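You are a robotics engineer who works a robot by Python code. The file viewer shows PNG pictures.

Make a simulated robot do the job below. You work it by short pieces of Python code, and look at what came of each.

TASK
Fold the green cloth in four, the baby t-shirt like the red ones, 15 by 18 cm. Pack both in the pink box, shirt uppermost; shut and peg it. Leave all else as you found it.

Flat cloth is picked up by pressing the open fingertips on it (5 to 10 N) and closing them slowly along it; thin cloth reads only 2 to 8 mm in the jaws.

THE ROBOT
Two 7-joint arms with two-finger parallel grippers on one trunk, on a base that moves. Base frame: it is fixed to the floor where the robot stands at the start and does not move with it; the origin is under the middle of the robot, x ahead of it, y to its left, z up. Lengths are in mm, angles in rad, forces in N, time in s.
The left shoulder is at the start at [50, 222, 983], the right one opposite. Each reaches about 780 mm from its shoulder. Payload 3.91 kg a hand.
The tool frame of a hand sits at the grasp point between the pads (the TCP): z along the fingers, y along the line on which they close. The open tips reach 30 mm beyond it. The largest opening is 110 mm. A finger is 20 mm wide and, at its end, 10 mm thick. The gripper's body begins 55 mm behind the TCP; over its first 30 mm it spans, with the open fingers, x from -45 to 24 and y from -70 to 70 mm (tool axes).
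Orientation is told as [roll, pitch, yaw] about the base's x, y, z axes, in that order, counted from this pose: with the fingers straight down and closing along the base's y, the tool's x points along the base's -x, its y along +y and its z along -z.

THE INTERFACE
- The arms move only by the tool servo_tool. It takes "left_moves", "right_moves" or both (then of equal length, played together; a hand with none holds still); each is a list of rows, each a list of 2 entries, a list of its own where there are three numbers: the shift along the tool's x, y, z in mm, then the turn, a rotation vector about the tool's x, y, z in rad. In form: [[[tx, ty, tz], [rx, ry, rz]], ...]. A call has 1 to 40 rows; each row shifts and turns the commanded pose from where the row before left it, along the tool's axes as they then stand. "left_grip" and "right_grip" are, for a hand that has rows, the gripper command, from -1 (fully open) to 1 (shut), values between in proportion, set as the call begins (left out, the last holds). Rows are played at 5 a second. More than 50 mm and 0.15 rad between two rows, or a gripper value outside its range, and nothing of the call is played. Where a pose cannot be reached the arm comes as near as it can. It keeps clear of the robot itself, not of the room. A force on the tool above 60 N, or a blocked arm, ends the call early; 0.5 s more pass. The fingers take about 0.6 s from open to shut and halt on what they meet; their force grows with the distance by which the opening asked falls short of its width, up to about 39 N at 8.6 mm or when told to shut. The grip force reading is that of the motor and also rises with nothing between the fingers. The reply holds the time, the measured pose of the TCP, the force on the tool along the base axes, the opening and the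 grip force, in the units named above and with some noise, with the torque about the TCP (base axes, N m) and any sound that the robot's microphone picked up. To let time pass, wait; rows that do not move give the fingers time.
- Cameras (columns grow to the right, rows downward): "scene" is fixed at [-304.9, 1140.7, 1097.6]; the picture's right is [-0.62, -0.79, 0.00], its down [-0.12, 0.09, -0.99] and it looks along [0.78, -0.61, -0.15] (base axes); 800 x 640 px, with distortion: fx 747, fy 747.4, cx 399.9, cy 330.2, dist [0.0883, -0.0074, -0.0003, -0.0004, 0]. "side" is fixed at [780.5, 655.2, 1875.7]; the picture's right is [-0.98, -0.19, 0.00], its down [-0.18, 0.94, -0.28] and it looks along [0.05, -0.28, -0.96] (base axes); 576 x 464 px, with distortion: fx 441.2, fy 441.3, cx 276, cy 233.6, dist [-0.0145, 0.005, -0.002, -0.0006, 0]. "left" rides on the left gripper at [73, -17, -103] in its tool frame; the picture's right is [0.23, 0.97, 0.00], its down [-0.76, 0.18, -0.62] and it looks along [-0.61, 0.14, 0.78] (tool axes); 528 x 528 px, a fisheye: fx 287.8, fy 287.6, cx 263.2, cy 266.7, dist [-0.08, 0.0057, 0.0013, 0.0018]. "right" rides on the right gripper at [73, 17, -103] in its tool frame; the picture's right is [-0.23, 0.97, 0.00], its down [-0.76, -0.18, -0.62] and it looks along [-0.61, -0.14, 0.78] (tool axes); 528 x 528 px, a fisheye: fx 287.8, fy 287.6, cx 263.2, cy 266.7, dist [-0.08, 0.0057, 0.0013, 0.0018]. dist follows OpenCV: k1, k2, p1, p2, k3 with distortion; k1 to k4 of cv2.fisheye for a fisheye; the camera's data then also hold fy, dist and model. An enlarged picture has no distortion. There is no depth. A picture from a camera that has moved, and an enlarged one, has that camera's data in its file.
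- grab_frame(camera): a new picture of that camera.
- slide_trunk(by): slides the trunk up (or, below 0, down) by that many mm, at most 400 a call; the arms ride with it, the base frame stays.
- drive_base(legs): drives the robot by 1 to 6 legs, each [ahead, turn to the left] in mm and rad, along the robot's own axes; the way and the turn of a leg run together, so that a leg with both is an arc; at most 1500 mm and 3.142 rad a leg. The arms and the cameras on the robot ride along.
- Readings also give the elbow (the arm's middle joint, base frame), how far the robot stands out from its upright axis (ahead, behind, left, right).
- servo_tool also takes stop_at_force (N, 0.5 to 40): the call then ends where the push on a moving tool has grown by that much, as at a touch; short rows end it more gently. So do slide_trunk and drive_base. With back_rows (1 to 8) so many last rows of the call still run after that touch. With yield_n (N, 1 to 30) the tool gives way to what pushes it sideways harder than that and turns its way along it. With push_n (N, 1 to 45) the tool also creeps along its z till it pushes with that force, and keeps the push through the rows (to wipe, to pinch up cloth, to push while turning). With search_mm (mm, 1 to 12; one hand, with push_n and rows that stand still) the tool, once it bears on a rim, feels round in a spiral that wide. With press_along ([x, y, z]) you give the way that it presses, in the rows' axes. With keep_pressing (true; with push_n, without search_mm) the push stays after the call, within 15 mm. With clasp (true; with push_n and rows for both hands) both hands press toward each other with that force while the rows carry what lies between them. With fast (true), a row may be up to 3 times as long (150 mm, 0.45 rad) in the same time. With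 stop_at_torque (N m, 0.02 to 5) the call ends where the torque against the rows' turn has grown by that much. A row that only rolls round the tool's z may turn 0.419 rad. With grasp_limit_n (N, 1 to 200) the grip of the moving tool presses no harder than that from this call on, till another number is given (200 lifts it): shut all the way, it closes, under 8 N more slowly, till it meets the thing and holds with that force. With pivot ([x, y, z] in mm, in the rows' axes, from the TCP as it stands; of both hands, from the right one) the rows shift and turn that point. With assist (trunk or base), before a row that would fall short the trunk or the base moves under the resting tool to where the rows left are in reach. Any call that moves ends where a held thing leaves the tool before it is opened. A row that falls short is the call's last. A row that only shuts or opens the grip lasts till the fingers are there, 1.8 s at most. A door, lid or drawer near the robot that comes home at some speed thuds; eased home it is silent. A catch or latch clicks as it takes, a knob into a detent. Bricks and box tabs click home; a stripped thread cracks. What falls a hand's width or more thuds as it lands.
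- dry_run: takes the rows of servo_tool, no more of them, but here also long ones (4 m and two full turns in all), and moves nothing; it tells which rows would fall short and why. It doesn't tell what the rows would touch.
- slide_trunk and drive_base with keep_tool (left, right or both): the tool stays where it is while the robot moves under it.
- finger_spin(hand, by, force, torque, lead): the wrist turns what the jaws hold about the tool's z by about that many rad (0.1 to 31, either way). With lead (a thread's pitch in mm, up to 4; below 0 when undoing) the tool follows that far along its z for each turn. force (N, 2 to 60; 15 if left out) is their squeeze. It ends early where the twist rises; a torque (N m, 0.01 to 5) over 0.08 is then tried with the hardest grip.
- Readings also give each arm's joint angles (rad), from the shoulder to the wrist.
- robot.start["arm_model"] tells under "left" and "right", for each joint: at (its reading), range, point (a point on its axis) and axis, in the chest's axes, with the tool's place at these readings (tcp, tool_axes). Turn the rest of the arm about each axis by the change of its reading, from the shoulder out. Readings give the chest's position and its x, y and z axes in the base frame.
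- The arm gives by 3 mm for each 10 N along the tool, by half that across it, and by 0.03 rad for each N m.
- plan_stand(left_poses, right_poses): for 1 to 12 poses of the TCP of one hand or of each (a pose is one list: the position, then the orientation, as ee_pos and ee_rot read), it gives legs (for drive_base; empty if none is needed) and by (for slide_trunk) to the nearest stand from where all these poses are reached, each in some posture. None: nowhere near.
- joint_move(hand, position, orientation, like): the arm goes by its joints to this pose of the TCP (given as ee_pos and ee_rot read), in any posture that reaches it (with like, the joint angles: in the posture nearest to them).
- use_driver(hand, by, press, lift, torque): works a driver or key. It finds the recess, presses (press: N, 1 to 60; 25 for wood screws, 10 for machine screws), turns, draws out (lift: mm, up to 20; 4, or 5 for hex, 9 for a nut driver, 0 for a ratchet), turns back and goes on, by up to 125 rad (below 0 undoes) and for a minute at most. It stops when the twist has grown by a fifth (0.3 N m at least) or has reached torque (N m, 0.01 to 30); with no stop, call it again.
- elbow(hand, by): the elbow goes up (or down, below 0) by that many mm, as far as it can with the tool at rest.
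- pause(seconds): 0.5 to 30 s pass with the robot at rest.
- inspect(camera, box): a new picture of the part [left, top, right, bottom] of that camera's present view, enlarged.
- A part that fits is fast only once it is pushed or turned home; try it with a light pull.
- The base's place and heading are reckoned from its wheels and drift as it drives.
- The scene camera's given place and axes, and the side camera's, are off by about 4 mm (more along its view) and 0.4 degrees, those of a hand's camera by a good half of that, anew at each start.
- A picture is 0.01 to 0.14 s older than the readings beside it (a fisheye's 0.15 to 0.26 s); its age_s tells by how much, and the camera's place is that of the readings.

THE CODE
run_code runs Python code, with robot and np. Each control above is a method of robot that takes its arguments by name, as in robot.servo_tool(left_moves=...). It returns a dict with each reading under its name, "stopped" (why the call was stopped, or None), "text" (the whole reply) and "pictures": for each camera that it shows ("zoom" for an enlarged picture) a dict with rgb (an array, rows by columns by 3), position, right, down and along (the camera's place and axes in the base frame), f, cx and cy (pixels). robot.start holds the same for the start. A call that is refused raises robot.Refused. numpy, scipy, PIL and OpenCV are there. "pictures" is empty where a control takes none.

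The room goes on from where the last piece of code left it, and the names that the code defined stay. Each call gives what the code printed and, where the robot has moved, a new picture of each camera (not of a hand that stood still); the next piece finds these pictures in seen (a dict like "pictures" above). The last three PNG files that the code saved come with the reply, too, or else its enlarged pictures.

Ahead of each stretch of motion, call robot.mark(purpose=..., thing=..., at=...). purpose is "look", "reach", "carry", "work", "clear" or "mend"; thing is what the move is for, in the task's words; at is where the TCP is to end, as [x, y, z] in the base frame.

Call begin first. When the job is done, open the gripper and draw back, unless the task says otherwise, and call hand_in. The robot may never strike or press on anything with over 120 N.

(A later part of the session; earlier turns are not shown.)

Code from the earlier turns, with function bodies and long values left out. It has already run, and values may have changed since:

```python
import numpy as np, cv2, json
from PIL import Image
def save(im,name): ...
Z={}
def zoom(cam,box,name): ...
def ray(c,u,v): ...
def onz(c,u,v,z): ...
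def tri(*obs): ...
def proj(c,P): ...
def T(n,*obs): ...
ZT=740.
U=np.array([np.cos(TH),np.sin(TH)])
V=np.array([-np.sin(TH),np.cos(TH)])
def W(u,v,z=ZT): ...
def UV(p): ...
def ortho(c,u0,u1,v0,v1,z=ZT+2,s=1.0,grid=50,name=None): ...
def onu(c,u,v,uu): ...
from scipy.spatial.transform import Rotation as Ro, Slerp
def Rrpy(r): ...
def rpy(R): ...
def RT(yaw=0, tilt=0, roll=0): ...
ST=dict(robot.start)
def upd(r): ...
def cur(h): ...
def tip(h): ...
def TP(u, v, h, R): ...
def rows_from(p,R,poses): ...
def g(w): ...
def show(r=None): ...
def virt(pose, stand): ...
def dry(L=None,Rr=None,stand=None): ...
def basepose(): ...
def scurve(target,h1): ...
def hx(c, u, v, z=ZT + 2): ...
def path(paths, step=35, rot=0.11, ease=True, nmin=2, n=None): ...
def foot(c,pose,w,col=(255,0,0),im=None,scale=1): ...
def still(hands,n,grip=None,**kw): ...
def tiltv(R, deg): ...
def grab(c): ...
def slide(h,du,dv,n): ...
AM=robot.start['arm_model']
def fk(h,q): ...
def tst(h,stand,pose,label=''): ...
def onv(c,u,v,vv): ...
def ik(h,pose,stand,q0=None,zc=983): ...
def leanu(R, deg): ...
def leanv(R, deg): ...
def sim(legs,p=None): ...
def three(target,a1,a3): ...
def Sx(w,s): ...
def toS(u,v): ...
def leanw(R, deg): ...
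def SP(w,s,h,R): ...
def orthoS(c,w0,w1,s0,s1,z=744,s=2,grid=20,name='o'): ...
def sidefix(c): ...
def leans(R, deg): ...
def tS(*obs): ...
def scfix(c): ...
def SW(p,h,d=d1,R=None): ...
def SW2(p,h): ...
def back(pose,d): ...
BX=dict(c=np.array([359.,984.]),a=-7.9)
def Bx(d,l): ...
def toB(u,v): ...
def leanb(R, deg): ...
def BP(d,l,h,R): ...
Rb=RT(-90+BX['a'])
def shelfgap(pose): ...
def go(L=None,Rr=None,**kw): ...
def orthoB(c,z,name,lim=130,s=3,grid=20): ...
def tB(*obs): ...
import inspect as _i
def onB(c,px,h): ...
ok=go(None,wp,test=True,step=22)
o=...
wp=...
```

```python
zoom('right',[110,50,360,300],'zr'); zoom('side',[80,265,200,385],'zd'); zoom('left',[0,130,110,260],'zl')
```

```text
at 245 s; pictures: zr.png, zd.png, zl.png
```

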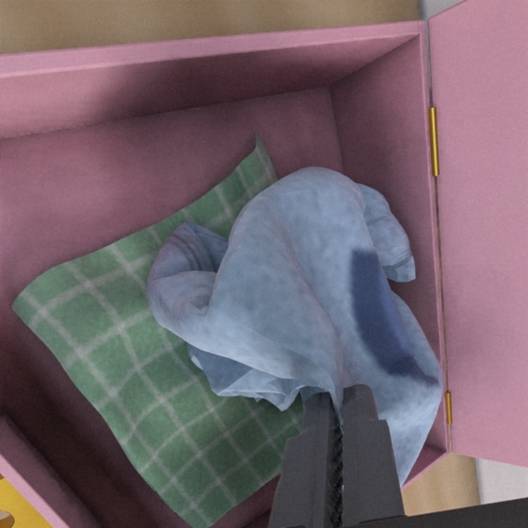

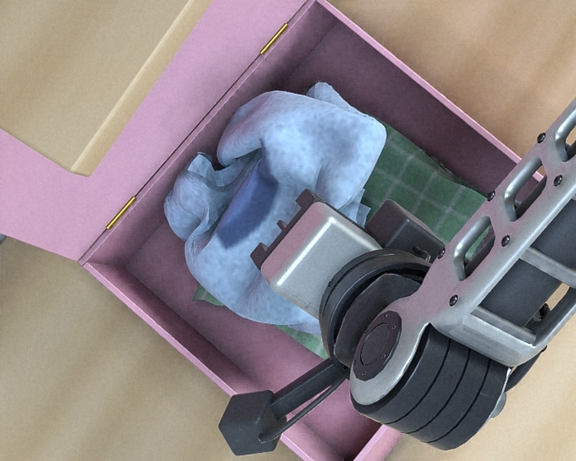

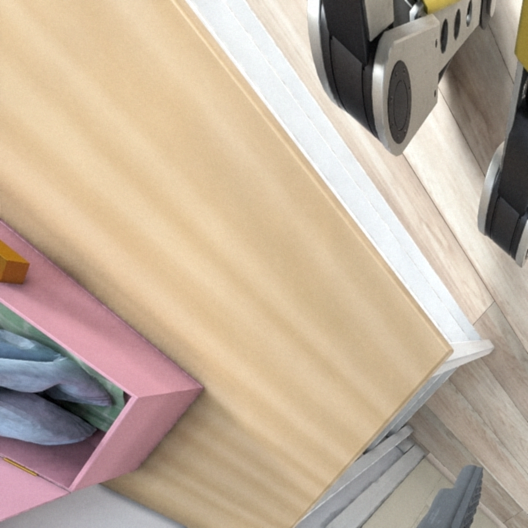

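```python
for h in AM: print(h,np.round(AM[h]['at'],2),np.round(AM[h]['range'],2).tolist())
def rotax(R,ang,deg):
    # hand top leans toward table direction ang (deg) by deg
    a=np.radians(ang); ax=-np.sin(a)*U+np.cos(a)*V
    return Ro.from_rotvec(np.radians(deg)*np.r_[ax,0]).as_matrix()@R
def pair(u,v,a,hw,h,lean,spl,yl,yr):
    out={}
    for hand,sg,y in(('left',1,yl),('right',-1,yr)):
        R=rotax(rotax(RT(a+y),a+90*sg,spl),a,lean)
        ar=np.radians(a); out[hand]=TP(u-sg*hw*np.sin(ar),v+sg*hw*np.cos(ar),h,R)
    return out
def pairB(d,hw,h,lean,spl,yl,yr,l=0): return pair(*Bx(d,l),BX['a'],hw,h,lean,spl,yl,yr)
for stand in[(-246,992,-5),(-246,992,-12)]:
  for yl,yr in[(90,-90),(-90,-90),(90,90)]:
    print('stand',stand,'yaws',yl,yr)
    seq=[pair(80,815,-15,58,5,0,14,yl,yr),pair(150,830,-15,62,230,-15,14,yl,yr),pairB(-50,62,270,-30,14,yl,yr),pairB(80,62,185,-42,14,yl,yr),pairB(0,62,110,-38,14,yl,yr),pairB(-60,62,50,-33,14,yl,yr)]
    for h in('left','right'):
        best=None
        for q7 in(-2.5,0,2.5):
            q=np.array([2.0,0.6,-1.5,1.7,-1.3,1.6,q7]); 
            if h=='right': q=q*np.array([1,1,1,1,1,1,1])
            res=[]
            for s_ in seq:
                q,e=ik(h,s_[h],stand,q); res.append((q.copy(),e))
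            tot=sum(e for _,e in res)
            if best is None or tot<best[0]: best=(tot,res)
        print(h,[round(e,1) for _,e in best[1]],'gap',[round(shelfgap(s_[h])) for s_ in seq])
        for q,e in best[1]: print('    ',np.round(q,2))
```

```text
left [ 2.4  0.8 -1.8  1.9 -1.   1.7 -2.1] [[-1.15, 2.97], [-0.4, 2.57], [-2.57, 2.57], [0.03, 2.51], [-2.86, 2.86], [-2.01, 2.01], [-3.0, 3.0]]
right [ 2.1  0.5 -1.6  1.7 -1.1  1.7 -1.9] [[-1.15, 2.97], [-0.4, 2.57], [-2.57, 2.57], [0.03, 2.51], [-2.86, 2.86], [-2.01, 2.01], [-3.0, 3.0]]
stand (-246, 992, -5) yaws 90 -90
left [np.float64(0.0), np.float64(0.0), np.float64(0.0), np.float64(0.0), np.float64(0.0), np.float64(0.0)] gap [284, 171, 97, 106, 179, 238]
     [ 1.6  0.2 -1.7  1.8 -1.5  1.2 -0.2]
     [ 2.   0.2 -1.4  1.6 -1.3  1.5 -0.3]
     [ 1.9  0.5 -1.4  1.4 -1.5  1.4 -0.8]
     [ 1.7  0.4 -1.5  1.  -1.7  1.  -1. ]
     [ 1.6  0.6 -1.6  1.5 -1.9  1.  -0.7]
     [ 1.6  0.7 -1.6  1.7 -1.9  1.  -0.6]
right [np.float64(0.0), np.float64(0.0), np.float64(0.0), np.float64(0.0), np.float64(0.0), np.float64(0.0)] gap [328, 225, 75, 68, 160, 225]
     [ 1.7  1.2 -1.8  2.3 -1.5  1.2 -0.3]
     [ 2.1  1.  -1.5  2.  -1.2  1.6 -0.3]
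     [ 2.   0.3 -1.6  1.3 -1.5  1.4 -0.5]
     [ 1.8  0.2 -1.7  1.  -1.7  1.  -0.7]
     [ 1.8  0.4 -1.8  1.5 -1.9  1.  -0.3]
     [ 1.7  0.4 -1.8  1.7 -2.   1.  -0.1]
stand (-246, 992, -5) yaws -90 -90
left [np.float64(0.0), np.float64(0.0), np.float64(0.0), np.float64(0.0), np.float64(0.0), np.float64(0.0)] gap [284, 171, 97, 106, 179, 238]
     [ 1.6  0.1 -1.7  1.8 -1.5  1.2  3. ]
     [ 2.   0.2 -1.4  1.6 -1.3  1.5  2.8]
     [ 2.   0.5 -1.5  1.4 -1.5  1.4  2.3]
     [ 1.8  0.4 -1.6  1.  -1.7  1.   2.1]
     [ 1.7  0.6 -1.6  1.5 -1.8  1.   2.4]
     [ 1.6  0.7 -1.7  1.7 -1.9  1.   2.6]
right [np.float64(0.0), np.float64(0.0), np.float64(0.0), np.float64(0.0), np.float64(0.0), np.float64(0.0)] gap [328, 225, 75, 68, 160, 225]
     [ 1.7  1.2 -1.8  2.3 -1.5  1.2 -0.3]
     [ 2.1  1.  -1.5  2.  -1.2  1.6 -0.3]
     [ 2.   0.3 -1.6  1.3 -1.5  1.4 -0.5]
     [ 1.8  0.2 -1.7  1.  -1.7  1.  -0.7]
     [ 1.8  0.4 -1.8  1.5 -1.9  1.  -0.3]
     [ 1.7  0.4 -1.8  1.7 -2.   1.  -0.1]
stand (-246, 992, -5) yaws 90 90
left [np.float64(0.0), np.float64(0.0), np.float64(0.0), np.float64(0.0), np.float64(0.0), np.float64(0.0)] gap [284, 171, 97, 106, 179, 238]
     [ 1.6  0.2 -1.7  1.8 -1.5  1.2 -0.2]
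     [ 2.   0.2 -1.4  1.6 -1.3  1.5 -0.3]
     [ 1.9  0.5 -1.4  1.4 -1.5  1.4 -0.8]
     [ 1.7  0.4 -1.5  1.  -1.7  1.  -1. ]
     [ 1.6  0.6 -1.6  1.5 -1.9  1.  -0.7]
     [ 1.6  0.7 -1.6  1.7 -1.9  1.  -0.6]
right [np.float64(0.0), np.float64(0.0), np.float64(0.0), np.float64(0.0), np.float64(0.0), np.float64(0.0)] gap [328, 225, 75, 68, 160, 225]
     [ 1.7  1.2 -1.8  2.3 -1.5  1.2  2.8]
     [ 2.1  1.  -1.5  2.  -1.2  1.6  2.8]
     [ 2.   0.3 -1.6  1.3 -1.5  1.4  2.6]
     [ 1.8  0.2 -1.7  1.  -1.7  1.   2.4]
     [ 1.8  0.4 -1.8  1.5 -1.9  1.   2.8]
     [ 1.7  0.4 -1.8  1.7 -2.   1.   3. ]
stand (-246, 992, -12) yaws 90 -90
left [np.float64(0.0), np.float64(0.0), np.float64(0.0), np.float64(0.0), np.float64(0.0), np.float64(0.0)] gap [284, 171, 97, 106, 179, 238]
     [ 1.6  0.3 -1.7  1.9 -1.6  1.2 -0.1]
     [ 2.   0.4 -1.4  1.7 -1.3  1.5 -0.3]
     [ 2.   0.7 -1.4  1.5 -1.5  1.4 -0.8]
     [ 1.7  0.6 -1.5  1.2 -1.8  1.  -0.9]
     [ 1.7  0.8 -1.6  1.6 -1.9  1.  -0.7]
     [ 1.6  0.9 -1.6  1.9 -2.   1.  -0.5]
right [np.float64(0.0), np.float64(0.0), np.float64(0.0), np.float64(0.0), np.float64(0.0), np.float64(0.0)] gap [328, 225, 75, 68, 160, 225]
     [ 1.6  1.1 -1.7  2.2 -1.5  1.2 -0.4]
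     [ 2.   0.8 -1.5  1.9 -1.2  1.6 -0.4]
     [ 2.   0.2 -1.6  1.2 -1.5  1.3 -0.6]
     [ 1.8 -0.  -1.7  0.8 -1.6  1.  -0.9]
     [ 1.8  0.2 -1.8  1.3 -1.9  1.  -0.4]
     [ 1.7  0.3 -1.8  1.6 -1.9  1.  -0.2]
stand (-246, 992, -12) yaws -90 -90
left [np.float64(0.0), np.float64(0.0), np.float64(0.0), np.float64(0.0), np.float64(0.0), np.float64(0.0)] gap [284, 171, 97, 106, 179, 238]
     [ 2.   0.2 -2.1  1.9 -1.2  0.8  3. ]
     [ 2.3  0.4 -1.8  1.7 -1.1  1.2  2.8]
     [ 2.3  0.7 -1.9  1.5 -1.3  1.2  2.4]
     [ 2.   0.6 -2.   1.2 -1.4  0.8  2.2]
     [ 2.   0.7 -2.   1.6 -1.7  0.8  2.6]
     [ 1.9  0.8 -2.1  1.9 -1.9  0.8  2.8]
right [np.float64(0.0), np.float64(0.0), np.float64(0.0), np.float64(0.0), np.float64(0.0), np.float64(0.0)] gap [328, 225, 75, 68, 160, 225]
     [ 1.6  1.1 -1.7  2.2 -1.5  1.2 -0.4]
     [ 2.   0.8 -1.5  1.9 -1.2  1.6 -0.4]
     [ 2.   0.2 -1.6  1.2 -1.5  1.3 -0.6]
     [ 1.8 -0.  -1.7  0.8 -1.6  1.  -0.9]
     [ 1.8  0.2 -1.8  1.3 -1.9  1.  -0.4]
     [ 1.7  0.3 -1.8  1.6 -1.9  1.  -0.2]
stand (-246, 992, -12) yaws 90 90
left [np.float64(0.0), np.float64(0.0), np.float64(0.0), np.float64(0.0), np.float64(0.0), np.float64(0.0)] gap [284, 171, 97, 106, 179, 238]
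     [ 1.6  0.3 -1.7  1.9 -1.6  1.2 -0.1]
     [ 2.   0.4 -1.4  1.7 -1.3  1.5 -0.3]
     [ 2.   0.7 -1.4  1.5 -1.5  1.4 -0.8]
     [ 1.7  0.6 -1.5  1.2 -1.8  1.  -0.9]
     [ 1.7  0.8 -1.6  1.6 -1.9  1.  -0.7]
     [ 1.6  0.9 -1.6  1.9 -2.   1.  -0.5]
right [np.float64(0.0), np.float64(0.0), np.float64(0.0), np.float64(0.0), np.float64(0.0), np.float64(0.0)] gap [328, 225, 75, 68, 160, 225]
     [ 1.6  1.1 -1.7  2.2 -1.5  1.2  2.8]
     [ 2.   0.8 -1.5  1.9 -1.2  1.6  2.7]
     [ 2.   0.2 -1.6  1.2 -1.5  1.3  2.5]
     [ 1.8 -0.  -1.7  0.8 -1.6  1.   2.3]
     [ 1.8  0.2 -1.8  1.3 -1.8  1.   2.7]
     [ 1.7  0.3 -1.8  1.6 -1.9  1.   2.9]
at 245 s; pictures: none, as the robot has not moved
```

```python
wp=[BP(8,0,170,leanb(Rb,-36)),BP(0,-10,235,leanb(Rb,-30)),BP(-15,-25,280,leanb(RT(-90),-26))]
o=path({'right':wp},30,0.11,True); print(len(o['right']),[round(shelfgap(p)) for p in o['right']])
ok=go(None,wp,test=True,step=30)
if ok:
    robot.mark(purpose='mend',thing='baby t-shirt: lift it out again, it landed bunched',at=[float(x) for x in wp[-1][0]])
    r=go(None,wp,step=30)
```

```text
8 [143, 119, 91, 63, 42, 31, 23, 18]
8 rows: every row is in reach
t 246.8 stopped: None
left tip [ -11.8 1365.6  219.5] rpy [-0.1 -0.1 38.1] F [-0.1, 1.6, -0.1] w 60.0 gf 0.0 elb [-239.9 1501.4 1065. ]
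right tip [358.2 947.5 280.9] rpy [ 25.9  -3.9 -90.9] F [1.1, 0.1, -2.3] w 3.2 gf 39.6 elb [ 112.4  725.7 1151. ]
base [-246.4  991.9] 19.8 chest z 983.8
['stops so far: 1']
at 247 s; pictures: scene, right, side
```

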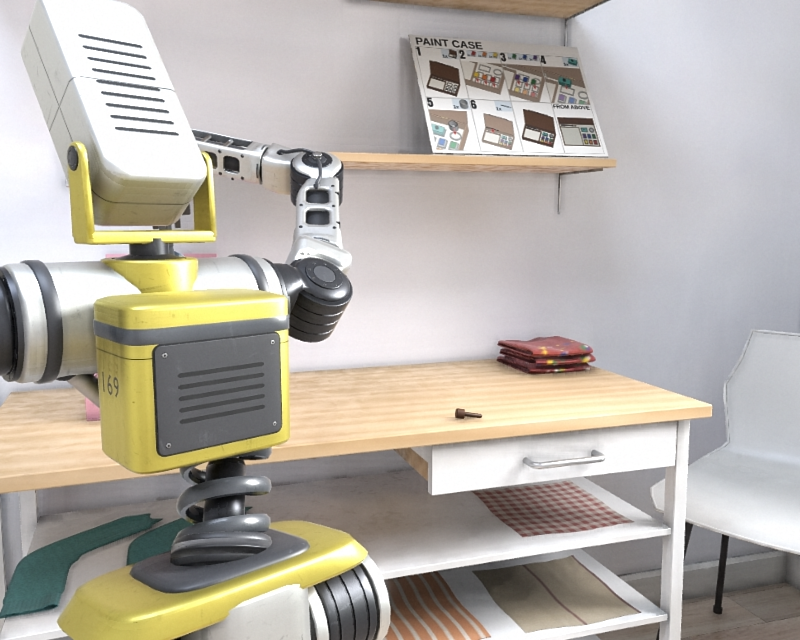

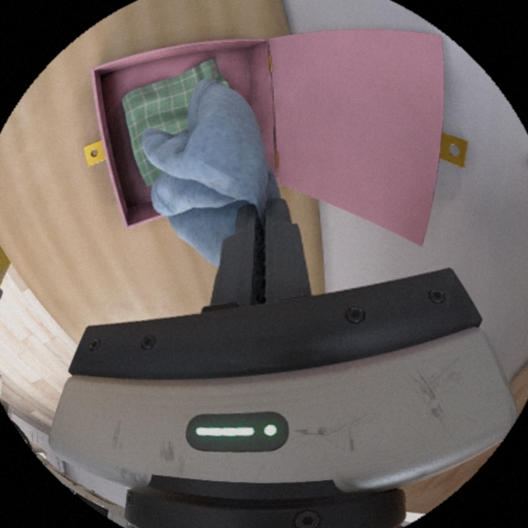

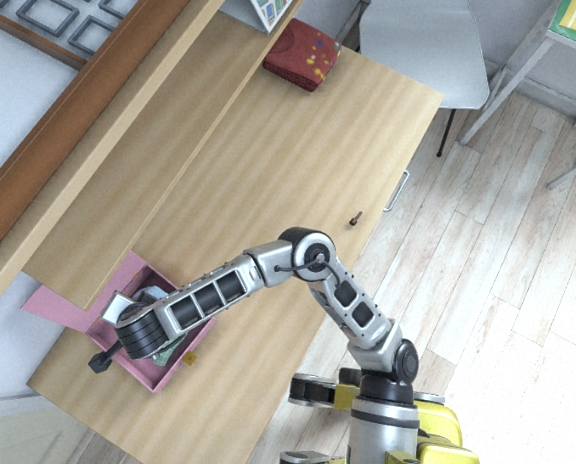

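```python
a=np.radians(-24.8); b=np.array(ST['robot x, y, heading'][:2]); p=cur('right')[0]
q=np.r_[b+np.array([[np.cos(a),-np.sin(a)],[np.sin(a),np.cos(a)]])@(p[:2]-b),p[2]]
robot.mark(purpose='mend',thing='baby t-shirt: carry it beside the box',at=[float(x) for x in q])
r=robot.drive_base(legs=[[0,float(a)]]); show(r); print(r['text'][-300:])
```

```text
t 249.1 stopped: None
left tip [ 120.9 1237.2  219.5] rpy [-0.1 -0.1 14.1] F [0.1, 1.5, 0.4] w 60.0 gf 0.1 elb [ -31.4 1454.4 1065. ]
right tip [288.5 704.2 279.7] rpy [  25.9   -4.  -114.9] F [1.4, 0.8, -0.6] w 3.2 gf 39.1 elb [ -26.9  601.9 1150. ]
base [-247.8  991.9] -4.5 chest z 983.8
t_elbow: [607.1, 393.0, 1150.0]
trunk travel left (down, up): [-226.0, 257.0]
robot x, y, heading: [524.5, 833.5, -0.409]
stands out: [580.0, 290.0, 540.0, 440.0]
chest position: [525.6, 830.8, 983.8]
chest axes: [[0.9175, -0.3978, 0.0], [0.3978, 0.9175, 0.0001], [0.0, -0.0001, 1.0]]
stops so far: 1
at 249 s; pictures: scene, right, left, side
```

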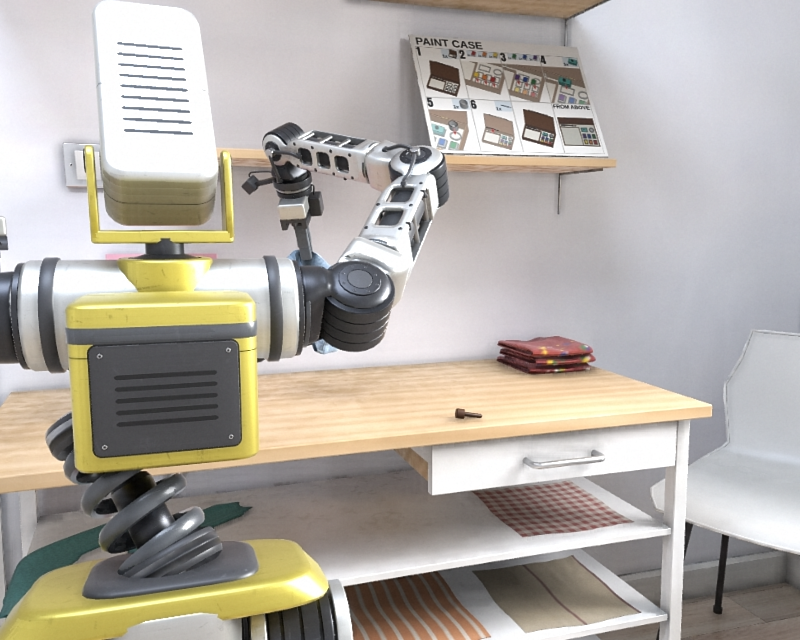

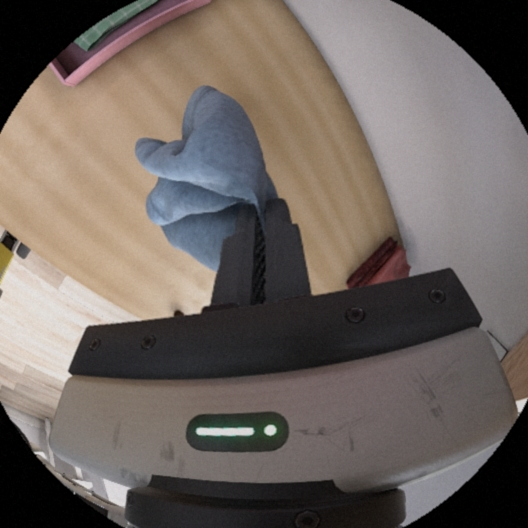

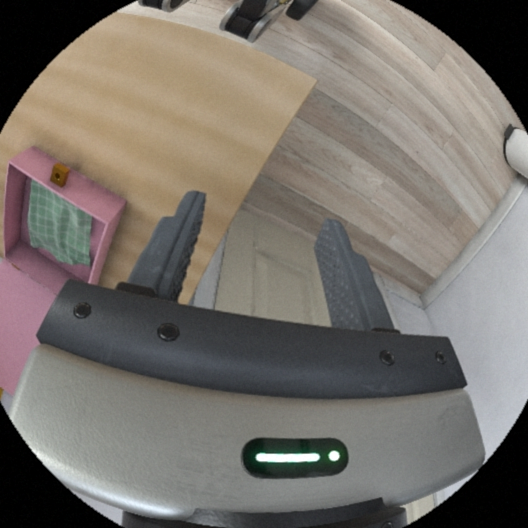

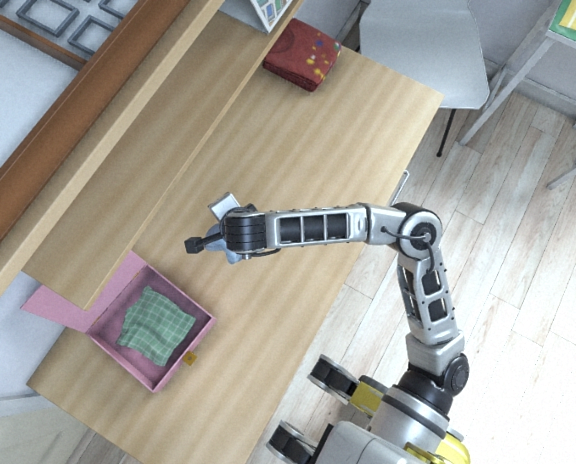

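```python
Rd=RT(-96)
wp=[TP(350,728,245,rotax(RT(-104),-6,-32)),TP(398,744,200,rotax(Rd,-6,-38)),TP(335,750,170,rotax(Rd,-6,-38)),TP(268,757,132,rotax(Rd,-6,-38)),TP(203,764,82,rotax(Rd,-6,-36)),TP(155,769,40,rotax(Rd,-6,-34)),TP(125,772,24,rotax(Rd,-6,-30))]
o=path({'right':wp},30,0.11,True); print(len(o['right']),[round(shelfgap(p)) for p in o['right']])
ok=go(None,wp,test=True,step=30)
if ok and min(shelfgap(p) for p in o['right'])>20:
    robot.mark(purpose='mend',thing='baby t-shirt: trail it flat on the table',at=[float(x) for x in wp[-1][0]])
    r=go(None,wp,step=30)
```

```text
20 [71, 66, 63, 61, 59, 56, 67, 90, 124, 154, 183, 212, 238, 263, 287, 308, 327, 342, 351, 359]
20 rows: right hand would fall short: row 6 (row 6: joint 1, 2 at its end (1 is at the shoulder); short by 12.0 mm and 0.017 rad; another posture of the arm reaches the last pose; with assist the robot looks for a place from which the rows are in reach)
at 252 s; pictures: scene, side
```

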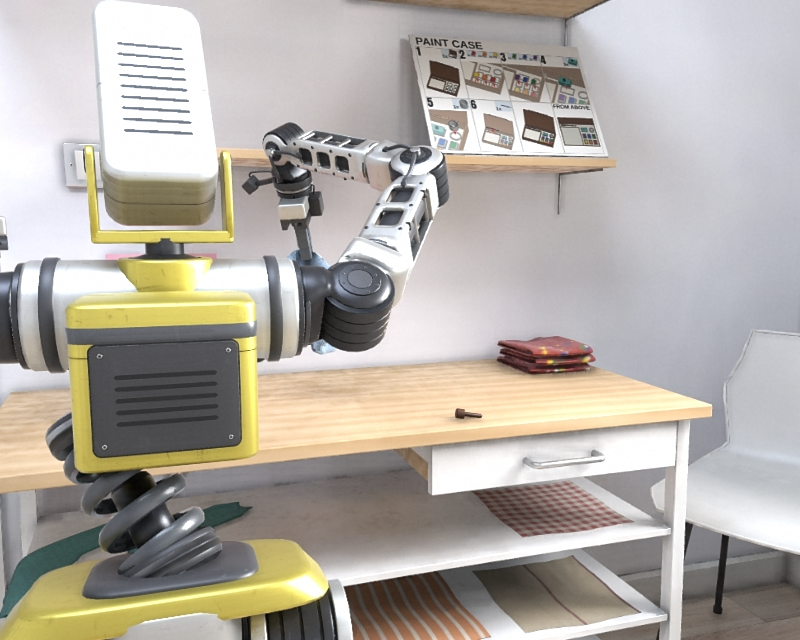

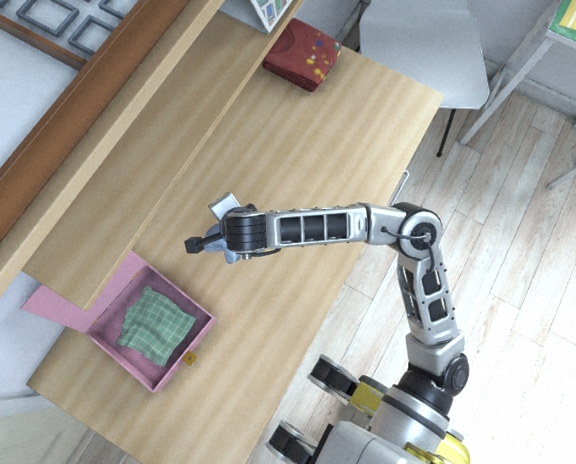

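```python
wp=[TP(350,724,245,rotax(RT(-104),-6,-37)),TP(398,738,200,rotax(Rd,-6,-45)),TP(335,747,170,rotax(Rd,-6,-43)),TP(268,756,132,rotax(Rd,-6,-41)),TP(203,764,82,rotax(Rd,-6,-38)),TP(155,769,40,rotax(Rd,-6,-34)),TP(125,772,24,rotax(Rd,-6,-30))]
o=path({'right':wp},30,0.11,True); print(len(o['right']),[round(shelfgap(p)) for p in o['right']])
ok=go(None,wp,test=True,step=30)
if ok and min(shelfgap(p) for p in o['right'])>20:
    robot.mark(purpose='mend',thing='baby t-shirt: trail it flat on the table',at=[float(x) for x in wp[-1][0]])
    r=go(None,wp,step=30)
```

```text
20 [73, 72, 72, 73, 76, 78, 87, 105, 135, 164, 191, 219, 244, 268, 291, 310, 328, 342, 351, 359]
20 rows: every row is in reach
t 256.7 stopped: None
left tip [ 121.  1237.1  219.4] rpy [-0.1 -0.1 14. ] F [0.7, 1.6, 0.4] w 60.0 gf 0.0 elb [ -31.4 1454.4 1065. ]
right tip [125.4 771.7  24.5] rpy [ 30.1  -0.1 -96.2] F [1.6, 0.7, -0.2] w 3.2 gf 38.8 elb [ -50.5  537.8 1091. ]
base [-247.8  991.9] -4.6 chest z 984.5
['stops so far: 1']
at 257 s; pictures: scene, right, side
```

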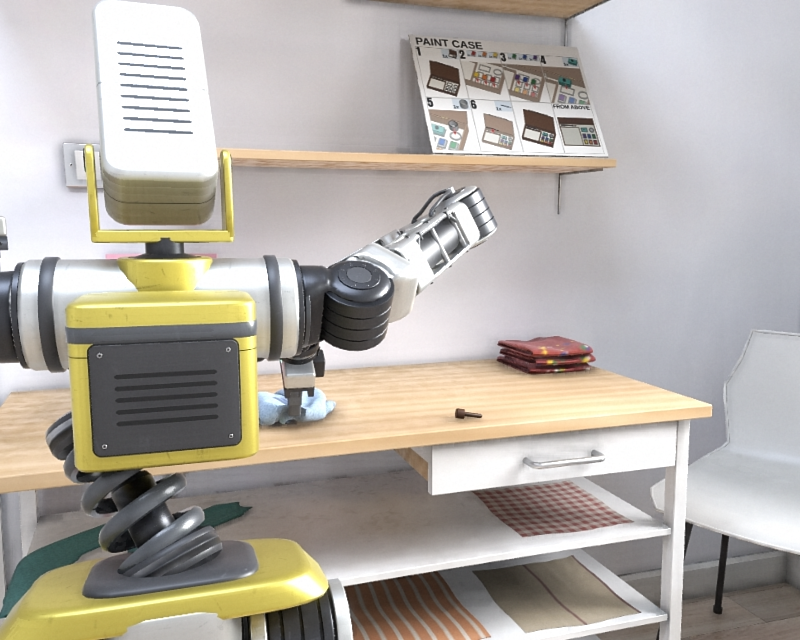

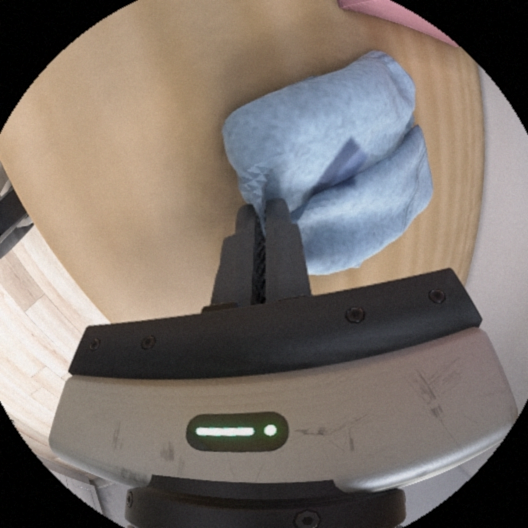

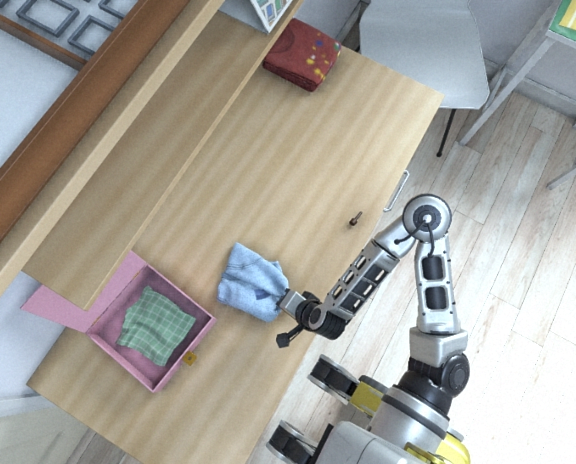

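```python
zoom('right',[200,35,450,285],'zr'); zoom('side',[200,230,310,340],'zd'); zoom('scene',[245,355,355,445],'zs')
```

```text
at 257 s; pictures: zr.png, zd.png, zs.png
```

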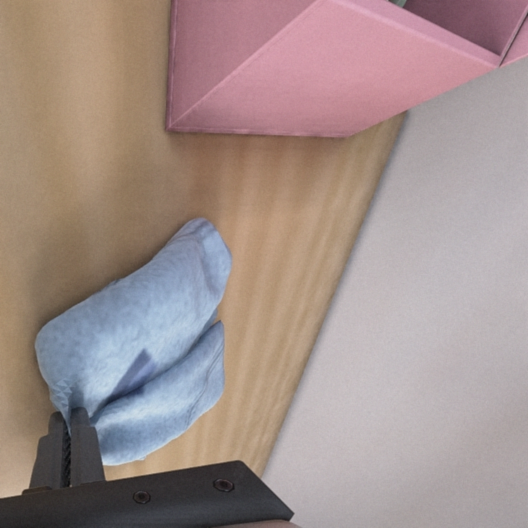

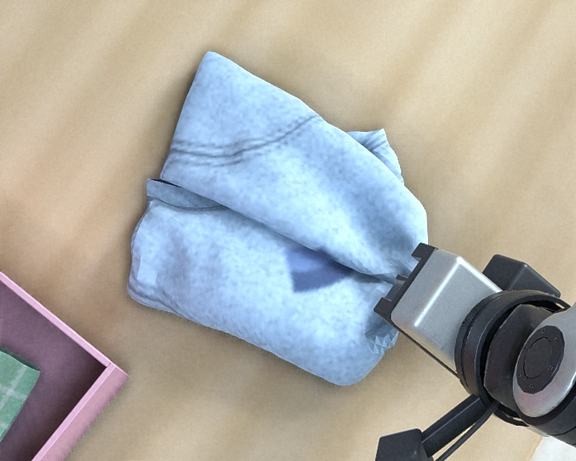

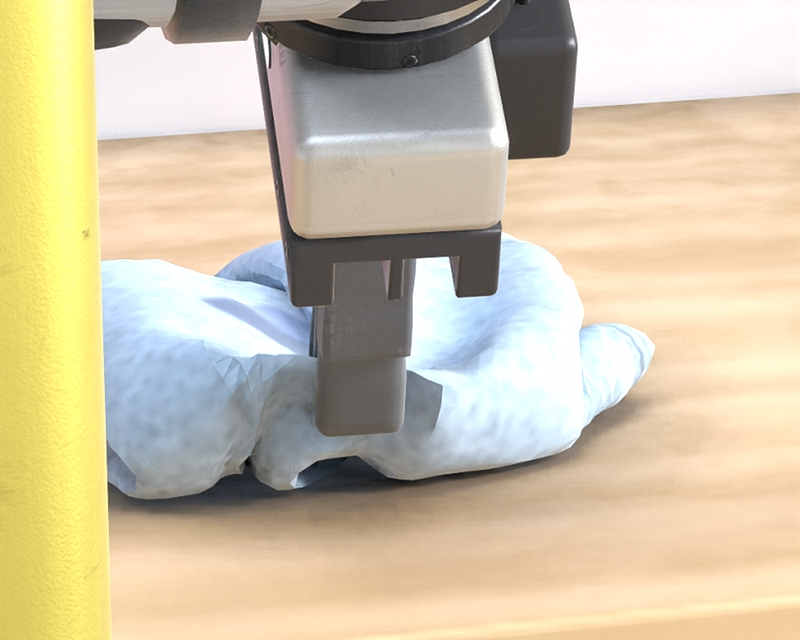

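```python
robot.mark(purpose='clear',thing='baby t-shirt',at=[float(x) for x in TP(130,715,150,RT(-96))[0]])
r=still(['right'],2,grip=g(22))
wp=[TP(108,772,62,rotax(Rd,-6,-26)),TP(115,750,120,rotax(Rd,-6,-12)),TP(150,690,170,RT(-100))]
r=go(None,wp,rg=g(22))
zoom('side',[200,230,310,340],'zd'); zoom('scene',[245,355,355,445],'zs')
```

```text
t 257.5 stopped: None
left tip [ 121.1 1237.1  219.4] rpy [-0.2 -0.1 14.1] F [0.6, 1.4, 0.0] w 60.0 gf 0.1 elb [ -31.4 1454.4 1065. ]
right tip [125.4 771.7  24.2] rpy [ 30.1  -0.1 -96.2] F [1.7, 1.0, -0.3] w 22.0 gf 0.1 elb [ -50.5  537.8 1091. ]
base [-247.8  991.9] -4.6 chest z 984.5
['stops so far: 1']
t 259.5 stopped: None
left tip [ 121.  1237.1  219.4] rpy [-0.1 -0.1 14. ] F [0.4, 2.1, 0.1] w 60.0 gf 0.1 elb [ -31.4 1454.4 1064. ]
right tip [150.  689.6 169.8] rpy [ -0.3   0.1 -99.8] F [0.2, 0.2, -1.1] w 22.0 gf 0.0 elb [ -92.2  533.1 1128. ]
base [-247.8  991.9] -4.6 chest z 983.3
['stops so far: 1']
at 260 s; pictures: scene, right, side, zd.png, zs.png
```

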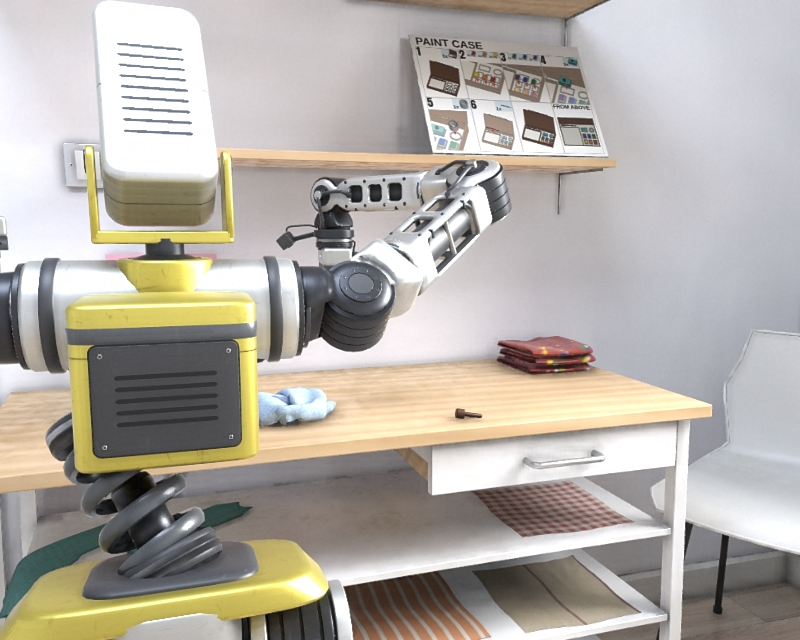

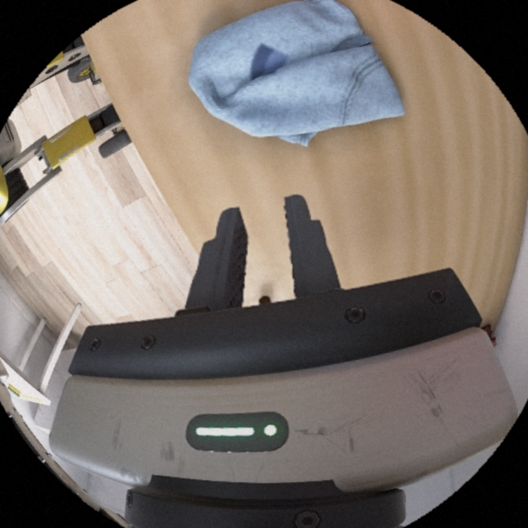

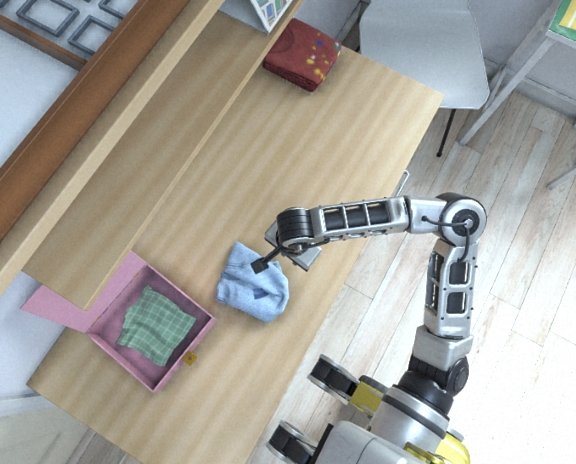

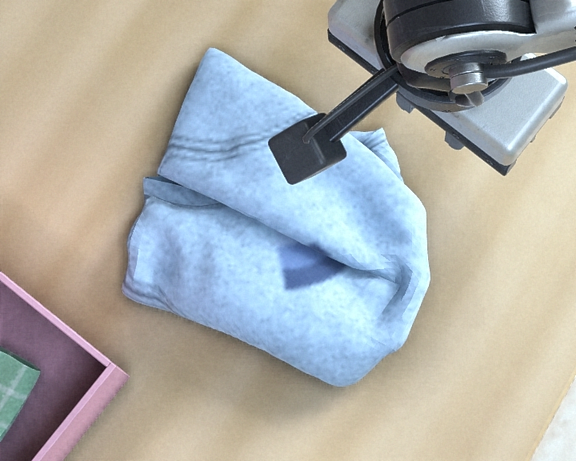

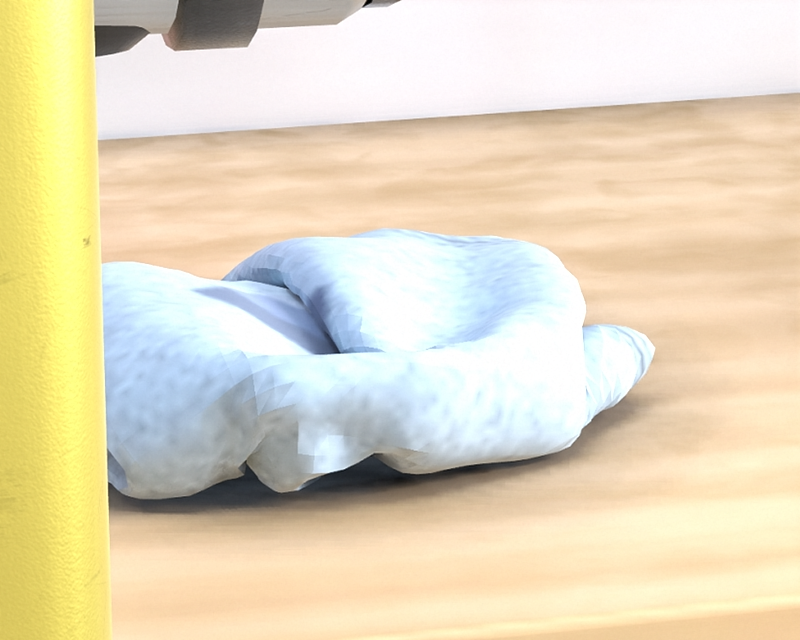

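```python
import os,glob
print(os.getcwd())
fs=sorted(glob.glob('*.png'),key=os.path.getmtime); print(fs)
print(list(Z.keys()))
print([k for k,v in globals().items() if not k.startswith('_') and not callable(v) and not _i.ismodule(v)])
```

```text
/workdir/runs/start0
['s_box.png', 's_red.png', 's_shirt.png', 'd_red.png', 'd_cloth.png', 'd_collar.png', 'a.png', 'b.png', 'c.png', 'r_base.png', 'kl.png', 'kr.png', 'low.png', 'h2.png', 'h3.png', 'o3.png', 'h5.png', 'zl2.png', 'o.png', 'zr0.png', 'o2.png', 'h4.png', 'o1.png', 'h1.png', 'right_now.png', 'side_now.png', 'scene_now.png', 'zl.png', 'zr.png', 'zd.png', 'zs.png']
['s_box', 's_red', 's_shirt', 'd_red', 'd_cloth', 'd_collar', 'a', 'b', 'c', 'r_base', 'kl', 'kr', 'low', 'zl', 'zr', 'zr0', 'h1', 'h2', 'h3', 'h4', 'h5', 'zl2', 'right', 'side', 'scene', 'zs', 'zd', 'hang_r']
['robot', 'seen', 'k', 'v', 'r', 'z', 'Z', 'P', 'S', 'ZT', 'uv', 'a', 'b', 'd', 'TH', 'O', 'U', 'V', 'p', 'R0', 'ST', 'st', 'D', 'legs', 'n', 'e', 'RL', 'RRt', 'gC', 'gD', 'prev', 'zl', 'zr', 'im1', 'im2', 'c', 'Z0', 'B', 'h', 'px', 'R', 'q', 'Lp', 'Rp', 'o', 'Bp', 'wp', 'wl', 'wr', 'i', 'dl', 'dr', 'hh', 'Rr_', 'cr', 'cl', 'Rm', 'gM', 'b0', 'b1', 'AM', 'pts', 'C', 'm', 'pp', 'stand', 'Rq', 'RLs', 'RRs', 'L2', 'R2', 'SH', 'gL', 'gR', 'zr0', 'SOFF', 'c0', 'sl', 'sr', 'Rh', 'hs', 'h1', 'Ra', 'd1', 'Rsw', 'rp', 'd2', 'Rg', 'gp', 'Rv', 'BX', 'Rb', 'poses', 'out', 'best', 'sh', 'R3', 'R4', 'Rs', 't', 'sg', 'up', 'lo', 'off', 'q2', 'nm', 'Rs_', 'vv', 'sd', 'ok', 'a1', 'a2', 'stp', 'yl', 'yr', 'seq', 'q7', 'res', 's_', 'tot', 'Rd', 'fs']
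at 260 s; pictures: none, as the robot has not moved
```

View /workdir/runs/start0/s_shirt.png

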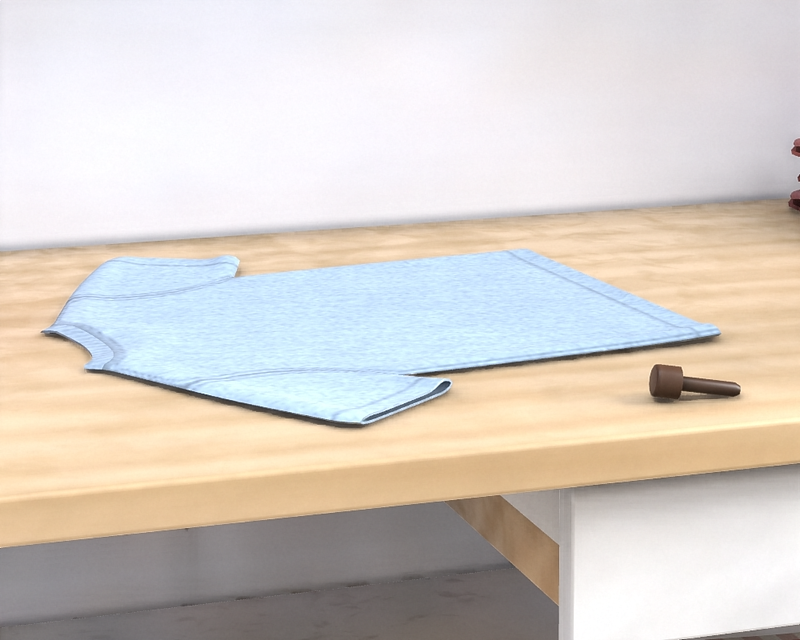

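```python
S0=robot.start['pictures']['side']
ortho(S0,-20,520,120,700,z=744,s=1.6,grid=50,name='flat0')
ims=[np.array(Image.open(f).convert('RGB').resize((560,450))) for f in ['s_red.png','d_red.png','d_collar.png','o.png']]
save(np.vstack([np.hstack(ims[:2]),np.hstack(ims[2:])]),'mos1.png')
ims=[np.array(Image.open(f).convert('RGB').resize((560,450))) for f in ['o1.png','o2.png','o3.png','h1.png']]
save(np.vstack([np.hstack(ims[:2]),np.hstack(ims[2:])]),'mos2.png')
```

```text
at 260 s; pictures: flat0.png, mos1.png, mos2.png
```

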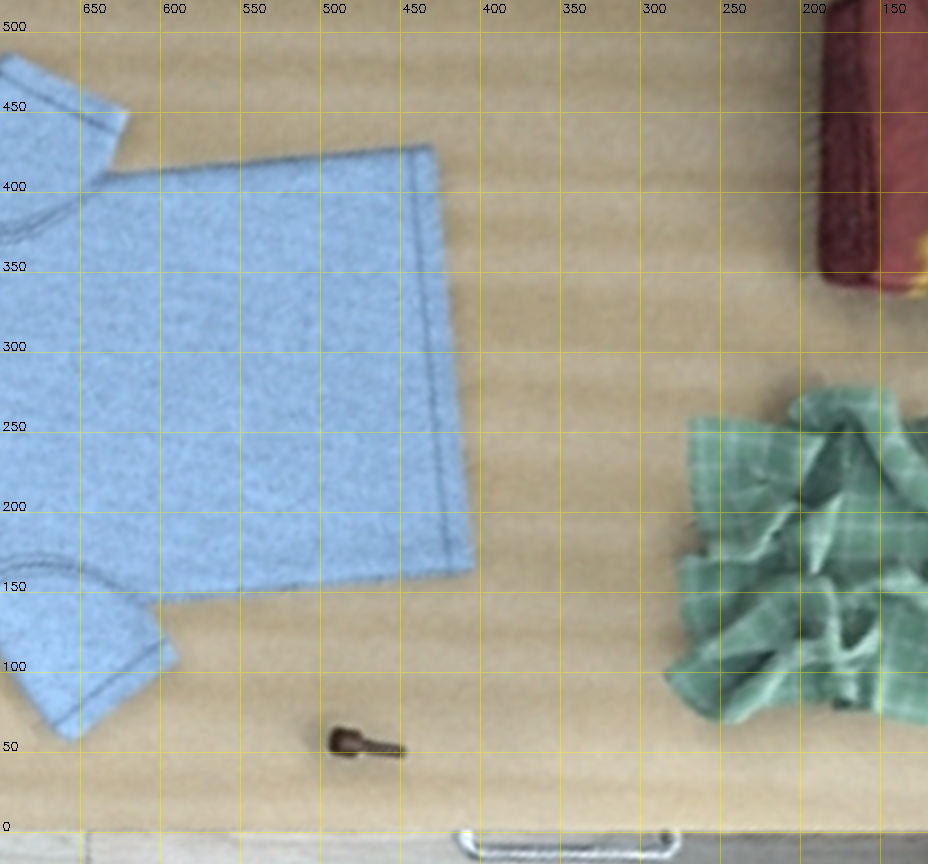

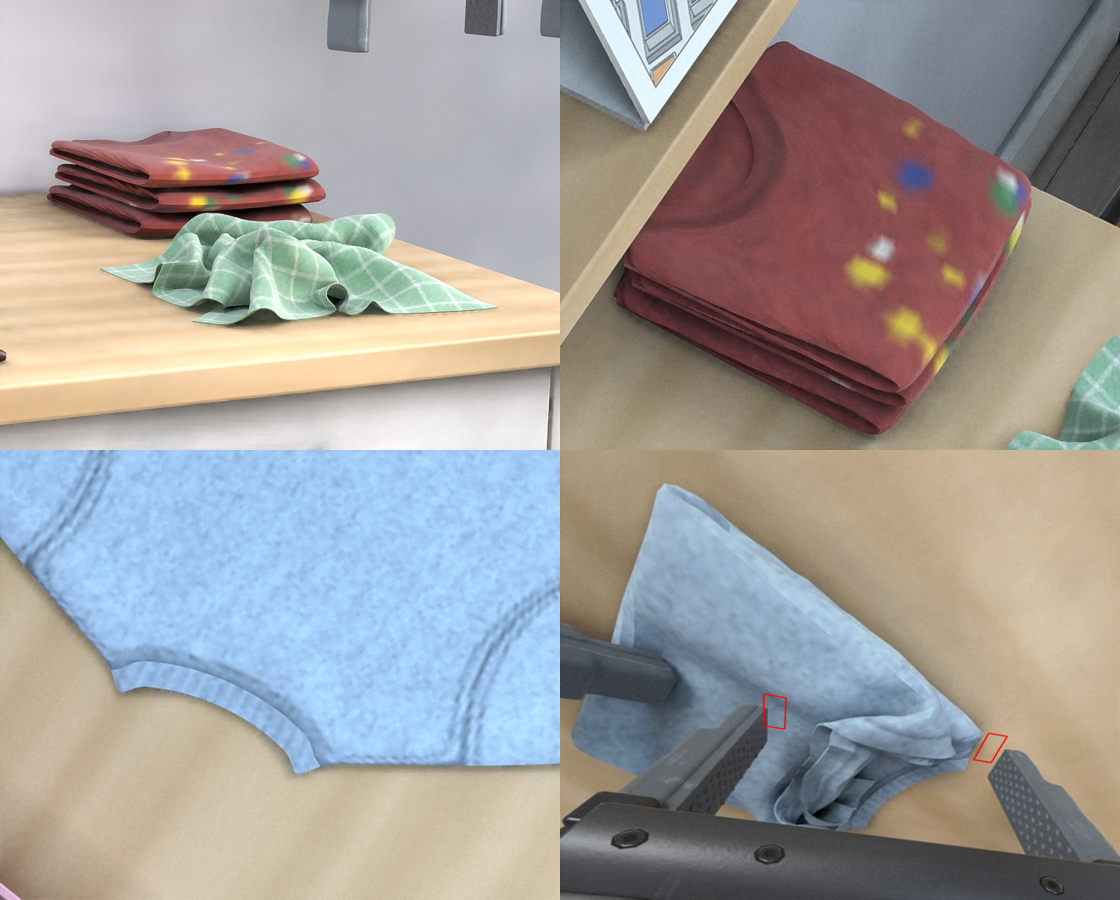

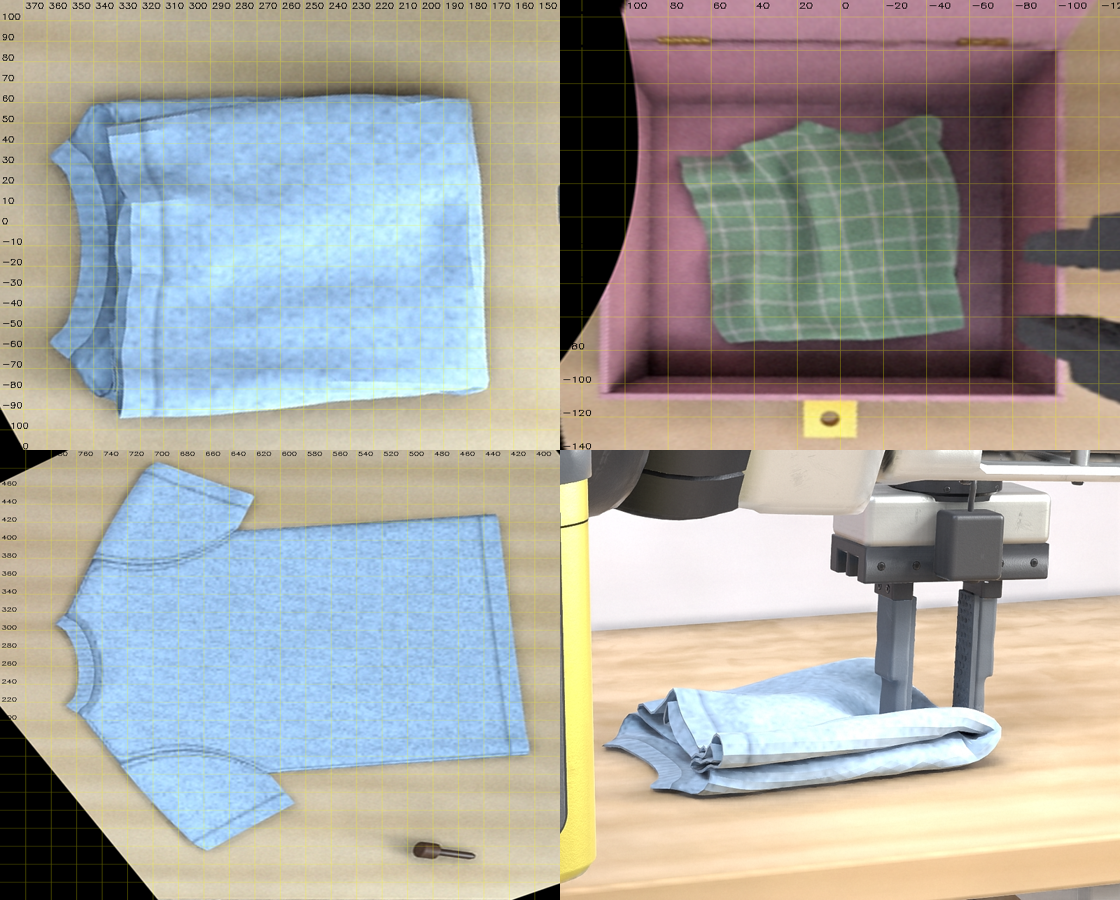

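```python
cr=grab('right'); cs=grab('side'); Z['b_r']=cr; Z['b_s']=Z['zd']
SOFF=np.r_[14*U-9*V,0]
ortho(cr,40,360,620,920,z=ZT+30,s=2,grid=20,name='o1')
ortho(sidefix(Z['zd']),40,360,620,920,z=ZT+30,s=2,grid=20,name='o2')
a=np.array(Image.open('o1.png')); b=np.array(Image.open('o2.png')); save(np.hstack([a,b]),'o1.png'); os.remove('o2.png')
# wheels
for px in [(312,362),(322,353),(272,440),(283,422)]:
    print(px,UV(onz(sidefix(cs),*px,60)),UV(onz(sidefix(cs),*px,100)))
```

```text
(312, 362) [-55.1 821.8  60. ] [-52.5 823.5 100. ]
(322, 353) [-73.1 771.7  60. ] [-70.  774.4 100. ]
(272, 440) [ -61.  1147.4   60. ] [ -58.2 1141.9  100. ]
(283, 422) [ -65.5 1071.4   60. ] [ -62.6 1067.6  100. ]
at 260 s; pictures: o1.png
```

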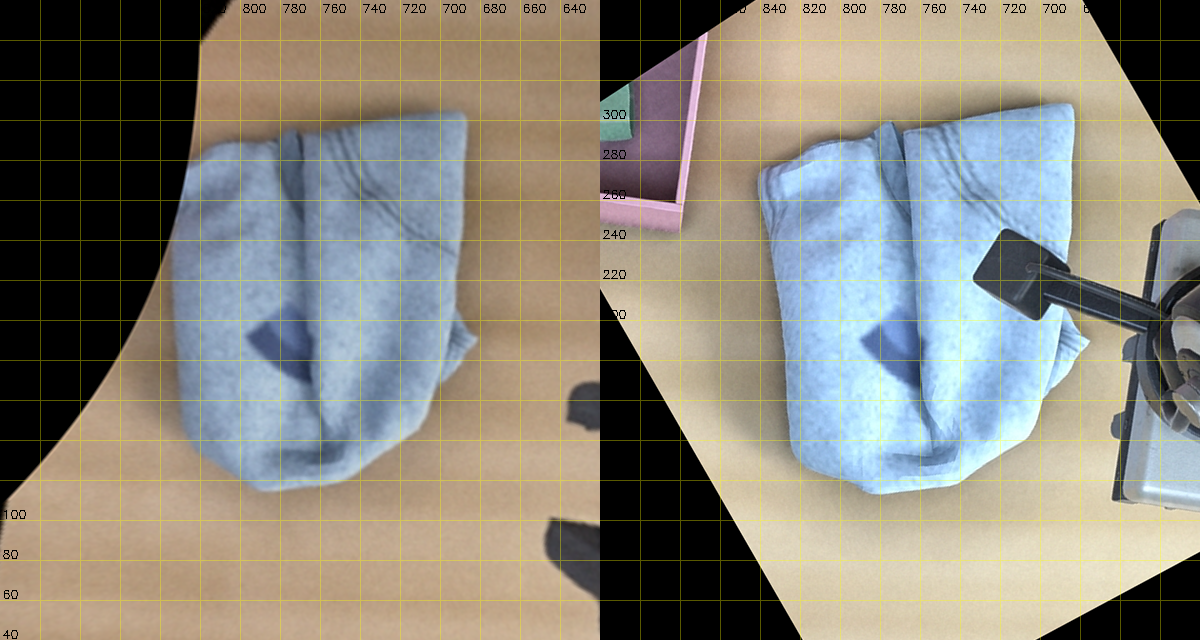

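```python
wp=[TP(195,748,95,RT(-90)),TP(208,765,45,RT(-86)),TP(208,765,16,RT(-86))]
robot.mark(purpose='mend',thing='baby t-shirt: turn it round for refolding',at=[float(x) for x in wp[-1][0]])
r=go(None,wp,rg=g(85))
tw=[TP(208+(140-208)*f,765+(675-765)*f,15,RT(-86-188*f)) for f in (0.25,0.5,0.75,1.0)]
go(None,tw,test=True,rot=0.135)
```

```text
t 261.3 stopped: None
left tip [ 121.  1237.1  219.4] rpy [-0.1 -0.1 14. ] F [0.6, 2.0, 0.1] w 60.0 gf 0.1 elb [ -31.4 1454.4 1065. ]
right tip [209.2 765.4  16.7] rpy [  0.1  -0.2 -85.9] F [-1.3, -0.1, 1.6] w 85.0 gf 0.2 elb [   6.6  590.2 1084. ]
base [-247.7  992. ] -4.6 chest z 983.9
['stops so far: 1']
31 rows: every row is in reach
at 261 s; pictures: scene, right, side
```

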